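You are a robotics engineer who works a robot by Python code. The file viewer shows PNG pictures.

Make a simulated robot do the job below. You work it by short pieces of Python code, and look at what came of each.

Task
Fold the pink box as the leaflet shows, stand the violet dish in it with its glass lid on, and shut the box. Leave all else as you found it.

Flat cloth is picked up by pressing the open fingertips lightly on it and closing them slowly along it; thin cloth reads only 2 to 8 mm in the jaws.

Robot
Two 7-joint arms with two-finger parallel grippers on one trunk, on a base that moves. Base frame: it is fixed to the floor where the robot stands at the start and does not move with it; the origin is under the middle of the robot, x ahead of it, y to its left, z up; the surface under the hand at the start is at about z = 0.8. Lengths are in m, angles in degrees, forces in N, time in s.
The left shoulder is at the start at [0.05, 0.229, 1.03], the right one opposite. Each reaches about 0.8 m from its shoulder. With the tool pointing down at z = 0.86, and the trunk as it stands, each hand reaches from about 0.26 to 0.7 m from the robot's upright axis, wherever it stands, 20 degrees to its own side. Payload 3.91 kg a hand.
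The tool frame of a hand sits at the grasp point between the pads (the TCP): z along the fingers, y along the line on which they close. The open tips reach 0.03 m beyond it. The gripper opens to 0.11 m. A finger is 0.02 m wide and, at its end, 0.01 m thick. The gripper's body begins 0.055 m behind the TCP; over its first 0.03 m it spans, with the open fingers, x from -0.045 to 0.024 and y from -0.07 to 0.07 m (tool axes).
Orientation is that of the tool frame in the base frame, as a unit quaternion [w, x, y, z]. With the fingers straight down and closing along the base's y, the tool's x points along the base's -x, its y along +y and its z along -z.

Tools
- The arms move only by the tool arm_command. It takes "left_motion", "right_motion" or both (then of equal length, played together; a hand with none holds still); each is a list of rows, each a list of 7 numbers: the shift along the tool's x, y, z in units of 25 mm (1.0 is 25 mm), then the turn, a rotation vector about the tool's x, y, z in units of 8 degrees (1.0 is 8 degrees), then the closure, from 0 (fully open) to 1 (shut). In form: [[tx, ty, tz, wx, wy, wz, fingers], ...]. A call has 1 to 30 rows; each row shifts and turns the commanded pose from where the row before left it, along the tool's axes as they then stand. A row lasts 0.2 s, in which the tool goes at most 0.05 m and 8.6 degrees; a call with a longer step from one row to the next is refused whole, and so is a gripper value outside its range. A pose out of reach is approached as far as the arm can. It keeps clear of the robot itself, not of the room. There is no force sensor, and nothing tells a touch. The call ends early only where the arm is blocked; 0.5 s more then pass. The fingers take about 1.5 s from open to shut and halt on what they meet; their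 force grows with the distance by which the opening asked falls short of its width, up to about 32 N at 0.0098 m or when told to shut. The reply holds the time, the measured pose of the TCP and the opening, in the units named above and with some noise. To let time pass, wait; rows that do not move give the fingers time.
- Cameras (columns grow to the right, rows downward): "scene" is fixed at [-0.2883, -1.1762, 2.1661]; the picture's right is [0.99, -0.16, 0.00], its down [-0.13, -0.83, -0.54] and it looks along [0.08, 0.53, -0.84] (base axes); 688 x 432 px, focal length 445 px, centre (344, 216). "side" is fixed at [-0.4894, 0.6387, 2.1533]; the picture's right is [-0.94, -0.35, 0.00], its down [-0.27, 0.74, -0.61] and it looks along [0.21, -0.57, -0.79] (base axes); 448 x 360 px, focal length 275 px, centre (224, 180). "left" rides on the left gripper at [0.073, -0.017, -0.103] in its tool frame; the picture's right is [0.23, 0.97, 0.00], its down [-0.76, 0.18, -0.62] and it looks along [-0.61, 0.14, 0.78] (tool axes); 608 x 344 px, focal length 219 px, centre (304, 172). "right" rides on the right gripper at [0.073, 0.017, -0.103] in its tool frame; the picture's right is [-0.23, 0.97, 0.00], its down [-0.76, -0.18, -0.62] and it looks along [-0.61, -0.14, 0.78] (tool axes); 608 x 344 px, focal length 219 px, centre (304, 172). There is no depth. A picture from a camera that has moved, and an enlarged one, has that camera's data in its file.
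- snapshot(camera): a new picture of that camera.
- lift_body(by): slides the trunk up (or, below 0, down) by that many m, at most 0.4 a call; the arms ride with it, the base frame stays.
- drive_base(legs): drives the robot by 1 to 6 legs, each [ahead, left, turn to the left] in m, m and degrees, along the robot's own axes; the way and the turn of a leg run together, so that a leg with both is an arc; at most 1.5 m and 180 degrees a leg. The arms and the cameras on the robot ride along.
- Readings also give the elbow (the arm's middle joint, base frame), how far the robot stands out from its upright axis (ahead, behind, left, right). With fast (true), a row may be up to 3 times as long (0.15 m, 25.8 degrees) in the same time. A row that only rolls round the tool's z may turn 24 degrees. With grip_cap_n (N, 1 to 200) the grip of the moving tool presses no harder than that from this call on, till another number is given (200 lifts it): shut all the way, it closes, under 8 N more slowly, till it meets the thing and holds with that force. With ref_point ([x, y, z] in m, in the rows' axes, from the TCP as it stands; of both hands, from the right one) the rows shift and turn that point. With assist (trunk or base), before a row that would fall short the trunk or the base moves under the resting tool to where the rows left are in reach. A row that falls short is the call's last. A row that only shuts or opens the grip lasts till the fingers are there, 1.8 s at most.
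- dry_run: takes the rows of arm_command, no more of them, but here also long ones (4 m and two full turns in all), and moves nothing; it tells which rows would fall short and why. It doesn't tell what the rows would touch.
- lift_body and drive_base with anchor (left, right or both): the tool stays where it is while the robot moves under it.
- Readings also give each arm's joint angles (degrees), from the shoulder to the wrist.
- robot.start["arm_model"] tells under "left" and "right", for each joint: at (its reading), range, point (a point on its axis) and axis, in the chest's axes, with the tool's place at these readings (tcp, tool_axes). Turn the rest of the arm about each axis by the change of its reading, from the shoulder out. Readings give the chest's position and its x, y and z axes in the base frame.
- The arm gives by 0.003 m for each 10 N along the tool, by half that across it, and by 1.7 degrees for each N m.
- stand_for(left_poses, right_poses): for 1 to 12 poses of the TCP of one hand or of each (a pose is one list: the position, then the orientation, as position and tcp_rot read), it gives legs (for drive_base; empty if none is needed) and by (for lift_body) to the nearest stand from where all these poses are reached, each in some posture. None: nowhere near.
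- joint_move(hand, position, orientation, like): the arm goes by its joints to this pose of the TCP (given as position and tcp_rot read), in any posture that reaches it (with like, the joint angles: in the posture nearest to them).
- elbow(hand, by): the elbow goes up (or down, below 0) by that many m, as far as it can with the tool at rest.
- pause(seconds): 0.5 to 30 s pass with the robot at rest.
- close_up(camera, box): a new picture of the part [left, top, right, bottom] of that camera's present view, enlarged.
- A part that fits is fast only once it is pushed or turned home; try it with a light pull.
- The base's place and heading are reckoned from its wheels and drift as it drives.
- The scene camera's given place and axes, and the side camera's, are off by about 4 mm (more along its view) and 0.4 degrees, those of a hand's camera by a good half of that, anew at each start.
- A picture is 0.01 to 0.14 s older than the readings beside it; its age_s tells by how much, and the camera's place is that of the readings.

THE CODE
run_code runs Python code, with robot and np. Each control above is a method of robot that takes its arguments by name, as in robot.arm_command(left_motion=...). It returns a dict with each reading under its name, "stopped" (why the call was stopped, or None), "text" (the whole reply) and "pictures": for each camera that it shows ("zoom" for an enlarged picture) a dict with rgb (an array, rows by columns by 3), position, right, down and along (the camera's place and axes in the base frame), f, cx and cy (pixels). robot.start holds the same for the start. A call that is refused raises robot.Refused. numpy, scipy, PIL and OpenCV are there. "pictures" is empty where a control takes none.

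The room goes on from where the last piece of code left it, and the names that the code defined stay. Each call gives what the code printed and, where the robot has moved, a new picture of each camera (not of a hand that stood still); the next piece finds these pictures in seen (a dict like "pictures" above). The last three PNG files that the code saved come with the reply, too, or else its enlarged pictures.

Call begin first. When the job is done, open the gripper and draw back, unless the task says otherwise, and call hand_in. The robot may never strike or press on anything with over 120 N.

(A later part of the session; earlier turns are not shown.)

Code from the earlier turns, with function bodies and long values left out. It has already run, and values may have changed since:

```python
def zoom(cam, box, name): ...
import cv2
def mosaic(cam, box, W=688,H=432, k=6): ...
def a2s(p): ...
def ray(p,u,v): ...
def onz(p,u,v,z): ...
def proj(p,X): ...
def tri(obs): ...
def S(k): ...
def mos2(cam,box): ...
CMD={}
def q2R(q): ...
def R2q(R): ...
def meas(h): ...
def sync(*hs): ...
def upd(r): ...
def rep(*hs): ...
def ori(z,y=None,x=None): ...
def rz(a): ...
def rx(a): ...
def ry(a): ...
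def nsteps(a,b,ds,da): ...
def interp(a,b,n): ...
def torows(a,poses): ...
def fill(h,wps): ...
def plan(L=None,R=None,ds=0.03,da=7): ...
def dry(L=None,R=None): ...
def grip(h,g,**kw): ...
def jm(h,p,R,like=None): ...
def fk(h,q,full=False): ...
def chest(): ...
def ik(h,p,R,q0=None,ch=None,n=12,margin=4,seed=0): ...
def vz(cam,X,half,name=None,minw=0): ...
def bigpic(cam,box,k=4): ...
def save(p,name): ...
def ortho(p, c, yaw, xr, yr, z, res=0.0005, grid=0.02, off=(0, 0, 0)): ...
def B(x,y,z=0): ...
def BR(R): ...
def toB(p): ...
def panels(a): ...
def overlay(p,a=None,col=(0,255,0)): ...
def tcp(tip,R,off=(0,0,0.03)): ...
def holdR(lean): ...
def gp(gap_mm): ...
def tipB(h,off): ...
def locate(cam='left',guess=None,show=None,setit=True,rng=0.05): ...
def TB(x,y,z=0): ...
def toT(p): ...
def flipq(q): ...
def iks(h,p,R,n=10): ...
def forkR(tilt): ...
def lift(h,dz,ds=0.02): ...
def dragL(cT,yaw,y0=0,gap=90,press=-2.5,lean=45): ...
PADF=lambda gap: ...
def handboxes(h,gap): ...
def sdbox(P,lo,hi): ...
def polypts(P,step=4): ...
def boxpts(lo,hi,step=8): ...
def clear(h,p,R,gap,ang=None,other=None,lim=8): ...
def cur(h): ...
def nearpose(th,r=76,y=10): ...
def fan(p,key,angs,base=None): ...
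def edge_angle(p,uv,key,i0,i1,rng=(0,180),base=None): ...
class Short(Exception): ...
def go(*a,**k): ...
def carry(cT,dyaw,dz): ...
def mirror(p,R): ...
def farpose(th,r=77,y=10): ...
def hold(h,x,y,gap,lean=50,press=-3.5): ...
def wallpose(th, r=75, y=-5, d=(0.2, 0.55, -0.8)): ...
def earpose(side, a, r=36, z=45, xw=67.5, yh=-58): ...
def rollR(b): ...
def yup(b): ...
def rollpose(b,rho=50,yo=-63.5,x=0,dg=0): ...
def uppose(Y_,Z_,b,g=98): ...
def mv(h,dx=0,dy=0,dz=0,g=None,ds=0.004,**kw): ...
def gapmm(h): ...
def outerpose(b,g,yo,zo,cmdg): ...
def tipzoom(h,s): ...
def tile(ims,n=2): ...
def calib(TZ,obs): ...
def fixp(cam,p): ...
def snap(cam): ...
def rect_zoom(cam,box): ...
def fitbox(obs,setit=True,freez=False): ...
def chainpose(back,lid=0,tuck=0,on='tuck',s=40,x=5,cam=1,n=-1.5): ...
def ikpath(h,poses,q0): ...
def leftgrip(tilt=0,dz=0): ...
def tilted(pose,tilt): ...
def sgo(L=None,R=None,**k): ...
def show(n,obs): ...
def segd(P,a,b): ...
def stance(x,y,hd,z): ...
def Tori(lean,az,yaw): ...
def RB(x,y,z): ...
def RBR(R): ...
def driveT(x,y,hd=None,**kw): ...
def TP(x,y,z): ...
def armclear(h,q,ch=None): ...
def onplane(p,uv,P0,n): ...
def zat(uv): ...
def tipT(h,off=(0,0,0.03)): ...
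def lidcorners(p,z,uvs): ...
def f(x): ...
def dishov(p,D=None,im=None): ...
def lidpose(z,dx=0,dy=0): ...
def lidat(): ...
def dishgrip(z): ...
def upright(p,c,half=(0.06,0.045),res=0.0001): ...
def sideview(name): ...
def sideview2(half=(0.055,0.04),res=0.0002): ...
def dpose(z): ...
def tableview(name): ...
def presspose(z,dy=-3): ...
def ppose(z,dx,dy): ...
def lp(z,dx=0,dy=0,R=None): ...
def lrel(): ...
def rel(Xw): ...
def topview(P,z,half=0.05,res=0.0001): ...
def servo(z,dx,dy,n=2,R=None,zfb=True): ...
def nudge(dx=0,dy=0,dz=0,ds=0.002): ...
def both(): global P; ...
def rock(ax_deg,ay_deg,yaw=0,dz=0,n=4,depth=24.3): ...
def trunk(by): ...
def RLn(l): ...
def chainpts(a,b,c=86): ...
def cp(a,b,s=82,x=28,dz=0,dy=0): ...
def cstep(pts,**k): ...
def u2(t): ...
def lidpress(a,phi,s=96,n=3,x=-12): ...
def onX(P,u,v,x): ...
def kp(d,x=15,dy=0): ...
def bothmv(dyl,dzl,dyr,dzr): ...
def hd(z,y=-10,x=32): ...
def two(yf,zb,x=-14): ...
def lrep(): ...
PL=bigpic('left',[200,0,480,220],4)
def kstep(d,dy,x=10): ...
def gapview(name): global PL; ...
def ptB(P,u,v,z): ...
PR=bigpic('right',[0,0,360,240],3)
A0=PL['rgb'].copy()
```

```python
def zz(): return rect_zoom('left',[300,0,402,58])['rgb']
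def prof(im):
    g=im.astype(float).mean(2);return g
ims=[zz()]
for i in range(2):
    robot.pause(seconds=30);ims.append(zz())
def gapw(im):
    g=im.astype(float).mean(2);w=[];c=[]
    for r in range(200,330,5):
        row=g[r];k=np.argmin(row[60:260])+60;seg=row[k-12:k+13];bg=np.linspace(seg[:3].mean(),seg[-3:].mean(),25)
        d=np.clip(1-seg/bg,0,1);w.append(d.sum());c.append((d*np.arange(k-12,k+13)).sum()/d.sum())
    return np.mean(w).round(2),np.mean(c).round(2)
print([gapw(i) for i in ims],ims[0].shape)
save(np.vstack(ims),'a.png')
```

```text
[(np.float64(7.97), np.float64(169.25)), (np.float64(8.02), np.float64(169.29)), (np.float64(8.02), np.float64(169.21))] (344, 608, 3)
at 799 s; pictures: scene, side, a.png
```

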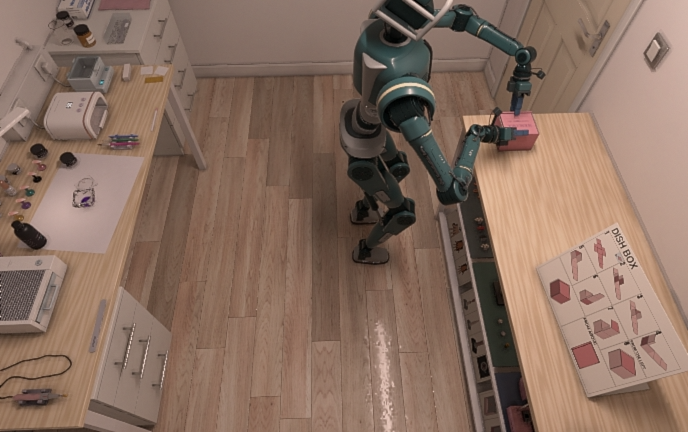

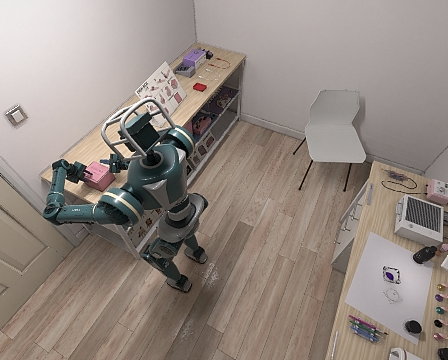

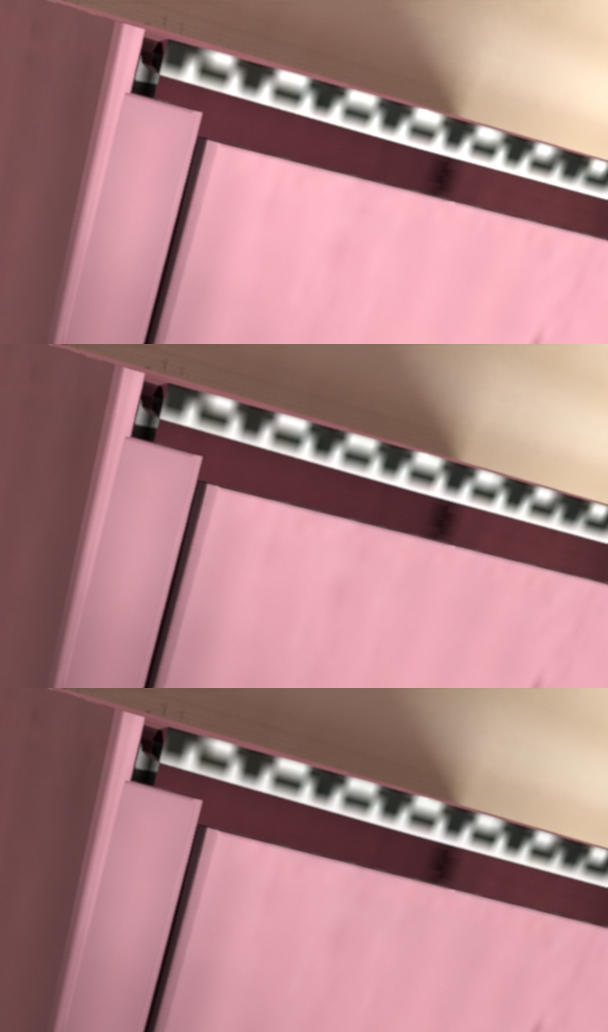

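```python
PR=bigpic('right',[60,140,240,240],6);im=PR['rgb'].astype(float);save(np.clip(255*(im/200)**0.7,0,255).astype(np.uint8),'a.png')
sgo(L=[two(-75,130,x=2),two(-120,200,x=10)+(0,)],ds=0.02)
sgo(R=[kp(-35,x=20,dy=0),kp(-60,x=110,dy=10)+(0,)],ds=0.02)
rep()
PS=vz('scene',B(0,0,60),0.14);save(PS,'b.png')
PS2=vz('side',B(0,0,60),0.14);save(PS2,'c.png')
```

```text
left p [0.5743 0.0582 1.0175] err mm [-0.4 -2.8 -3.8] rot err [-0.1 -0.1 -0.2] z [-0.04 -0.42 -0.91] y [-0.1  -0.9   0.42] gap 0.1098 q [82.4, 33.0, -77.8, 81.4, 99.5, -78.6, -133.7]
right p [ 0.4409 -0.1744  0.9552] err mm [0.8 1.4 3.4] rot err [-0.1  0.   0.2] z [ 0.99  0.06 -0.16] y [ 0.15 -0.71  0.69] gap 0.1101 q [26.0, 52.5, -70.4, 132.4, -39.6, -64.4, -137.7]
t 803.0 base [0.0303, 0.0194, -6.0] chest [0.0321, 0.0187, 1.1877] out [0.637, 0.295, 0.45, 0.529]
at 803 s; pictures: scene, right, left, side, a.png, b.png, c.png
```

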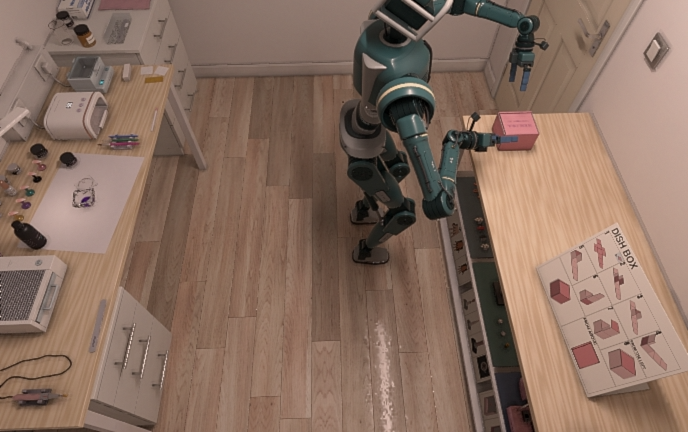

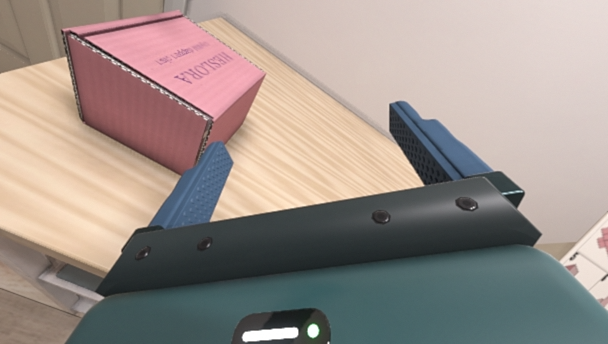

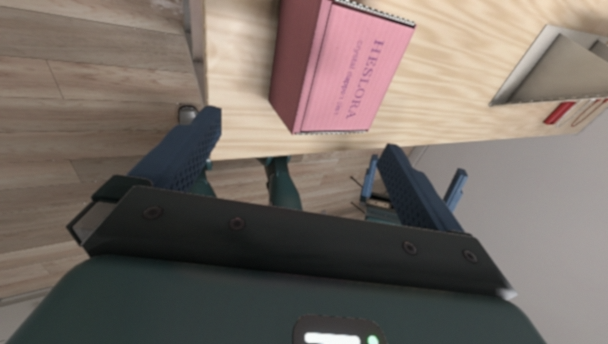

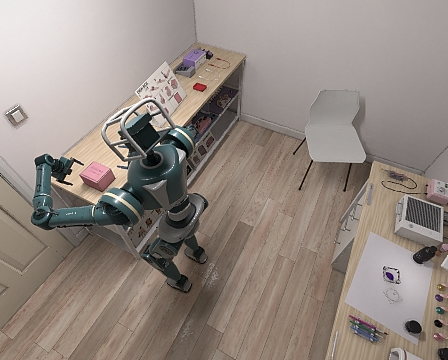

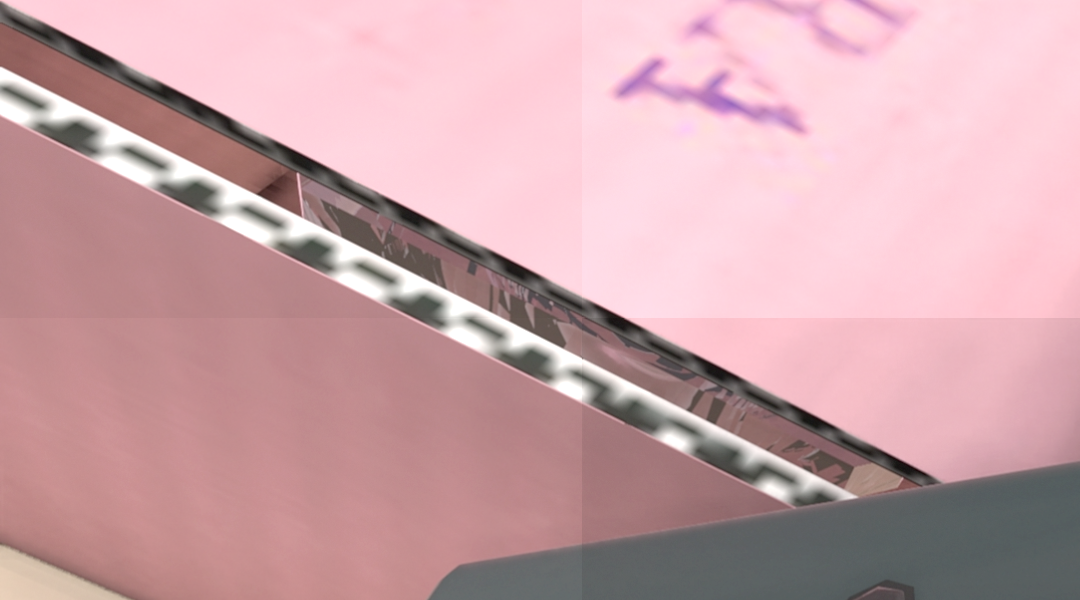

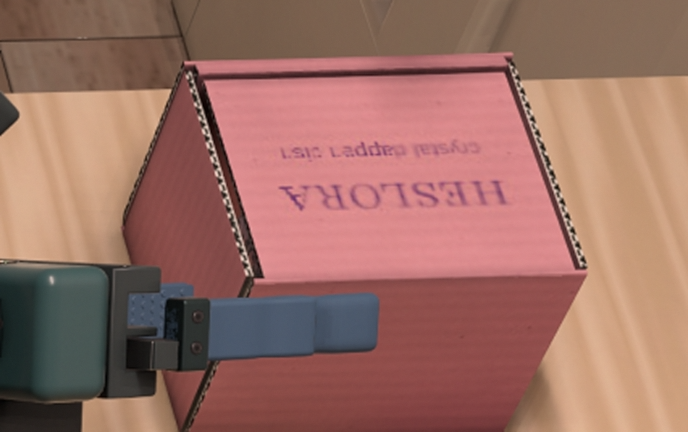

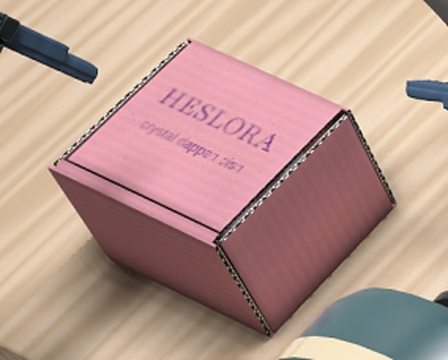

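```python
sgo(R=[(CMD['right'][0]+[-0.01,-0.07,0.05],)],ds=0.02)
robot.pause(seconds=2);rep()
a=robot.start['pictures']['scene']['rgb'];b=snap('scene')['rgb']
save(cv2.resize(np.vstack([a,b]),None,fx=1.5,fy=1.5,interpolation=cv2.INTER_CUBIC),'a.png')
a=robot.start['pictures']['side']['rgb'];b=snap('side')['rgb']
save(cv2.resize(np.hstack([a,b]),None,fx=1.6,fy=1.6,interpolation=cv2.INTER_CUBIC),'b.png')
PS=vz('scene',B(0,0,50),0.14);save(PS,'c.png')
```

```text
left p [0.5742 0.0582 1.0176] err mm [-0.5 -2.8 -3.7] rot err [-0.1 -0.1 -0.2] z [-0.04 -0.42 -0.91] y [-0.1  -0.9   0.42] gap 0.1098 q [82.4, 33.0, -77.8, 81.4, 99.5, -78.6, -133.7]
right p [ 0.432  -0.2438  1.0062] err mm [1.9 2.  4.4] rot err [-0.1  0.1  0. ] z [ 0.99  0.05 -0.16] y [ 0.15 -0.71  0.69] gap 0.1101 q [27.9, 71.1, -64.1, 140.5, -31.2, -57.4, -131.5]
t 804.3 base [0.0303, 0.0194, -6.0] chest [0.0319, 0.0187, 1.1877] out [0.636, 0.295, 0.45, 0.579]
at 806 s; pictures: scene, right, side, a.png, b.png, c.png
```

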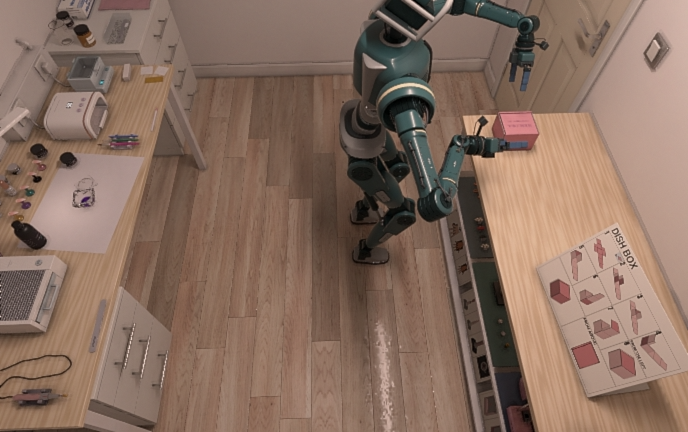

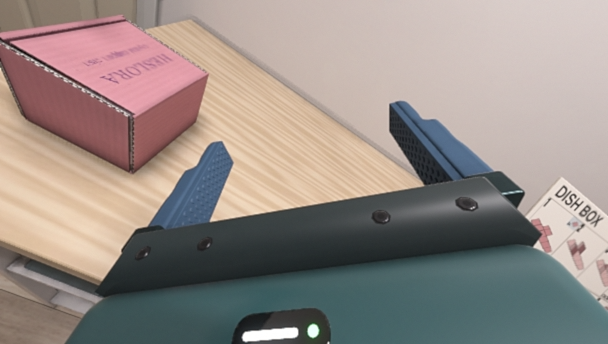

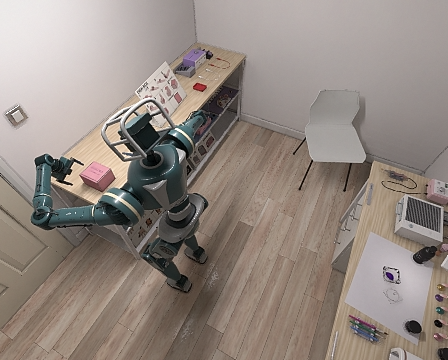

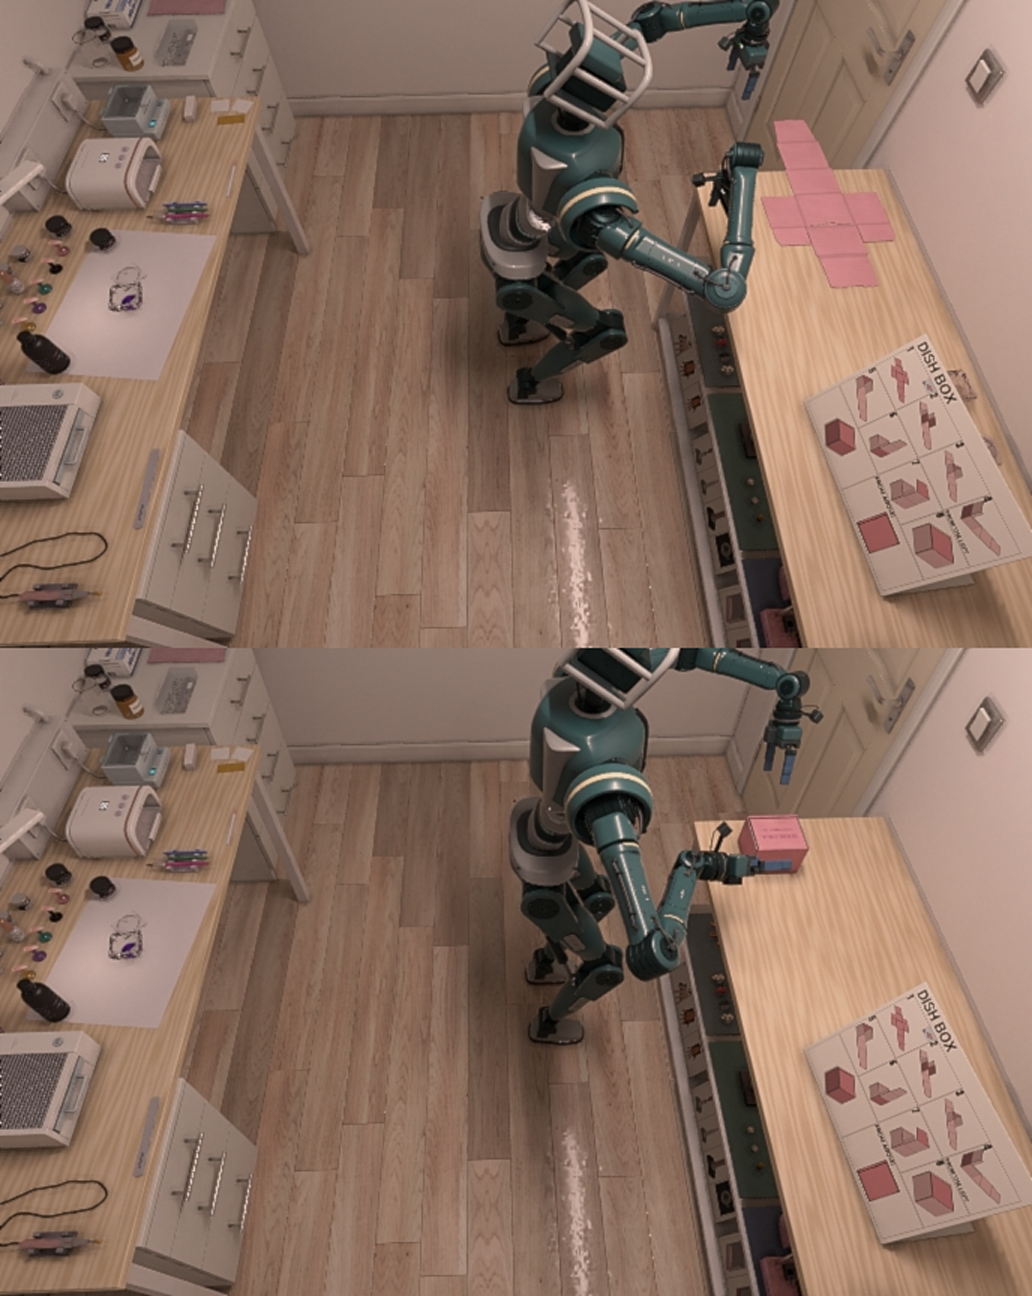

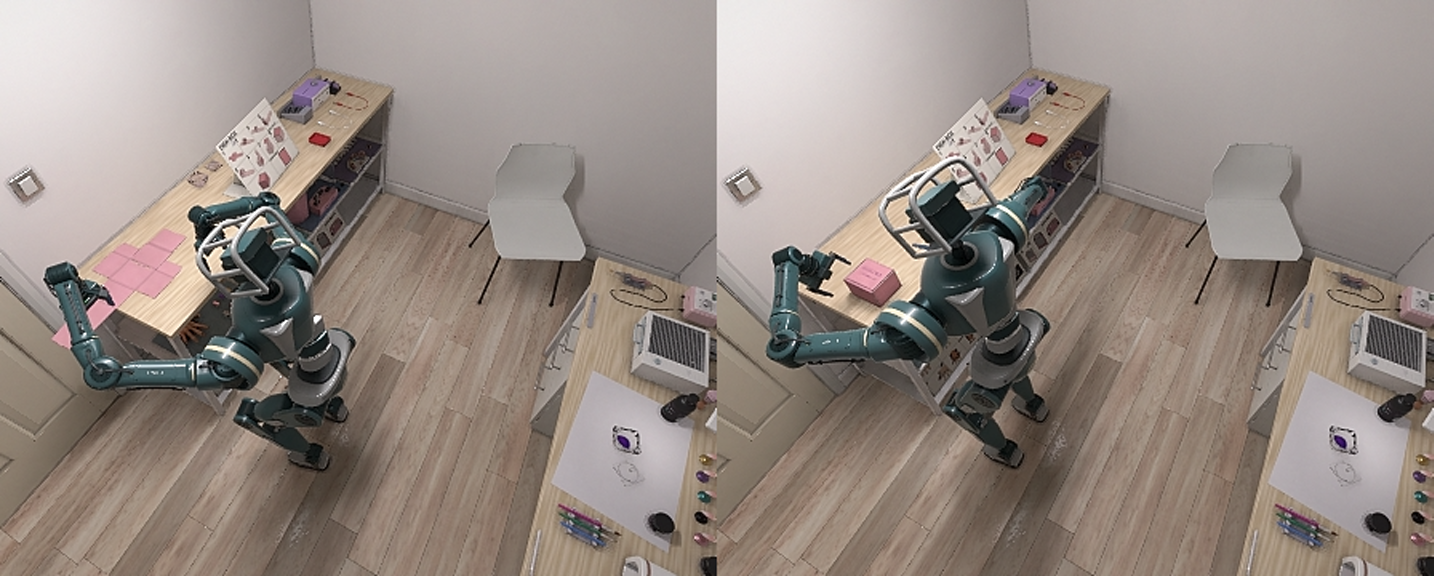

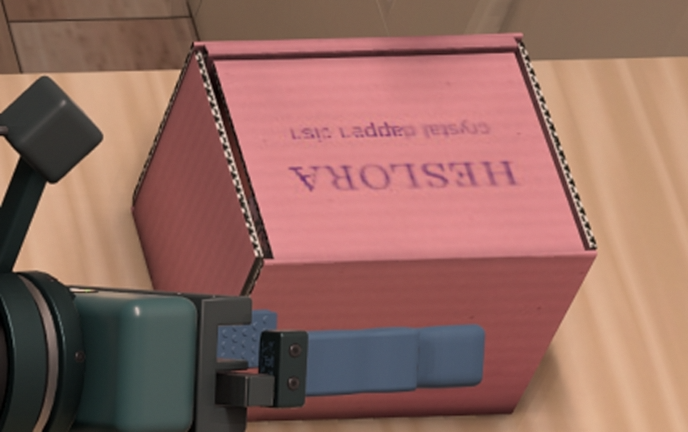

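```python
from PIL import Image
r = robot.pause(seconds=1.0)
print(r["text"][:1200])
for cam in ("scene","side","left"):
    s = robot.snapshot(camera=cam)
    p = s["pictures"][cam]
    Image.fromarray(np.asarray(p["rgb"]).astype(np.uint8)).save(f"final_{cam}.png")
```

```text
clock: 807.3
left_position: [0.5743, 0.0582, 1.0176]
left_tcp_rot: [0.217, 0.975, -0.054, -0.011]
left_finger_gap: 0.1098
left_joint angles: [82.4, 33.0, -77.8, 81.4, 99.5, -78.6, -133.7]
left_elbow: [0.3878, 0.3631, 1.1561]
right_position: [0.4322, -0.2437, 1.0061]
right_tcp_rot: [0.229, 0.697, 0.307, 0.607]
right_finger_gap: 0.1101
right_joint angles: [27.9, 71.0, -64.2, 140.5, -31.3, -57.5, -131.6]
right_elbow: [0.0878, -0.5046, 1.0885]
trunk travel left (down, up): [-0.41, 0.093]
robot x, y, heading: [0.0303, 0.0194, -6.0]
stands out: [0.637, 0.295, 0.45, 0.579]
chest position: [0.0319, 0.0187, 1.1877]
chest axes: [[0.9944, -0.1054, 0.0], [0.1054, 0.9944, 0.0], [0.0, 0.0, 1.0]]
at 807 s; pictures: scene, side, final_scene.png, final_side.png, final_left.png
```

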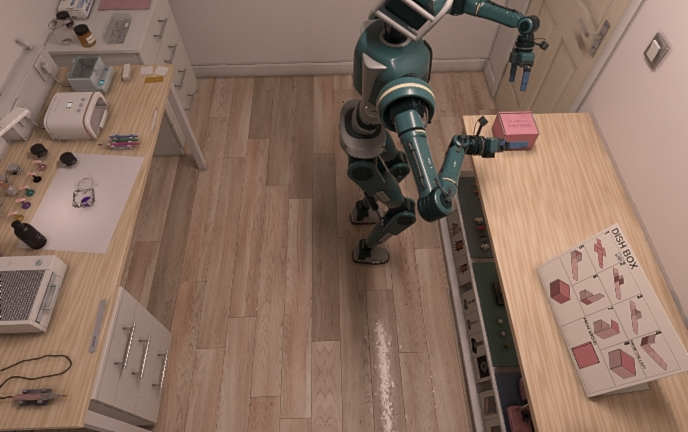

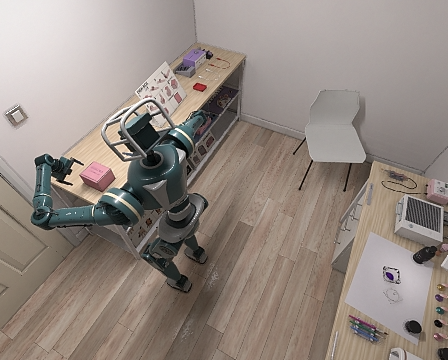

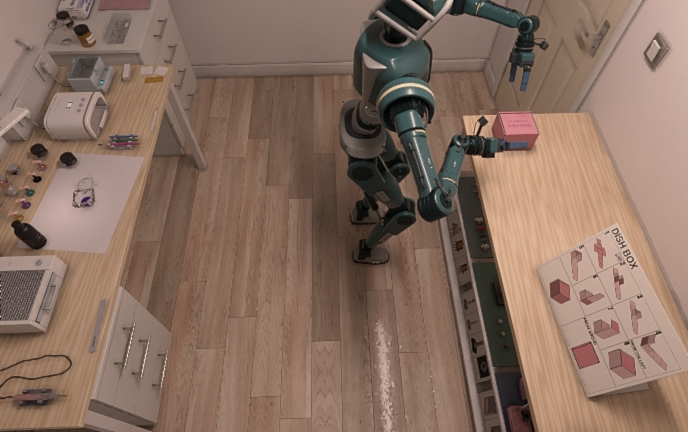

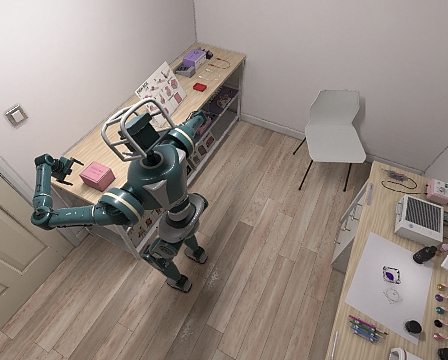

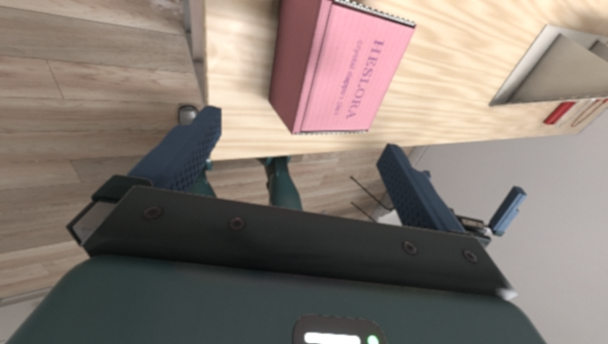

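Request:
hand_in()

```text
Handed in.
```

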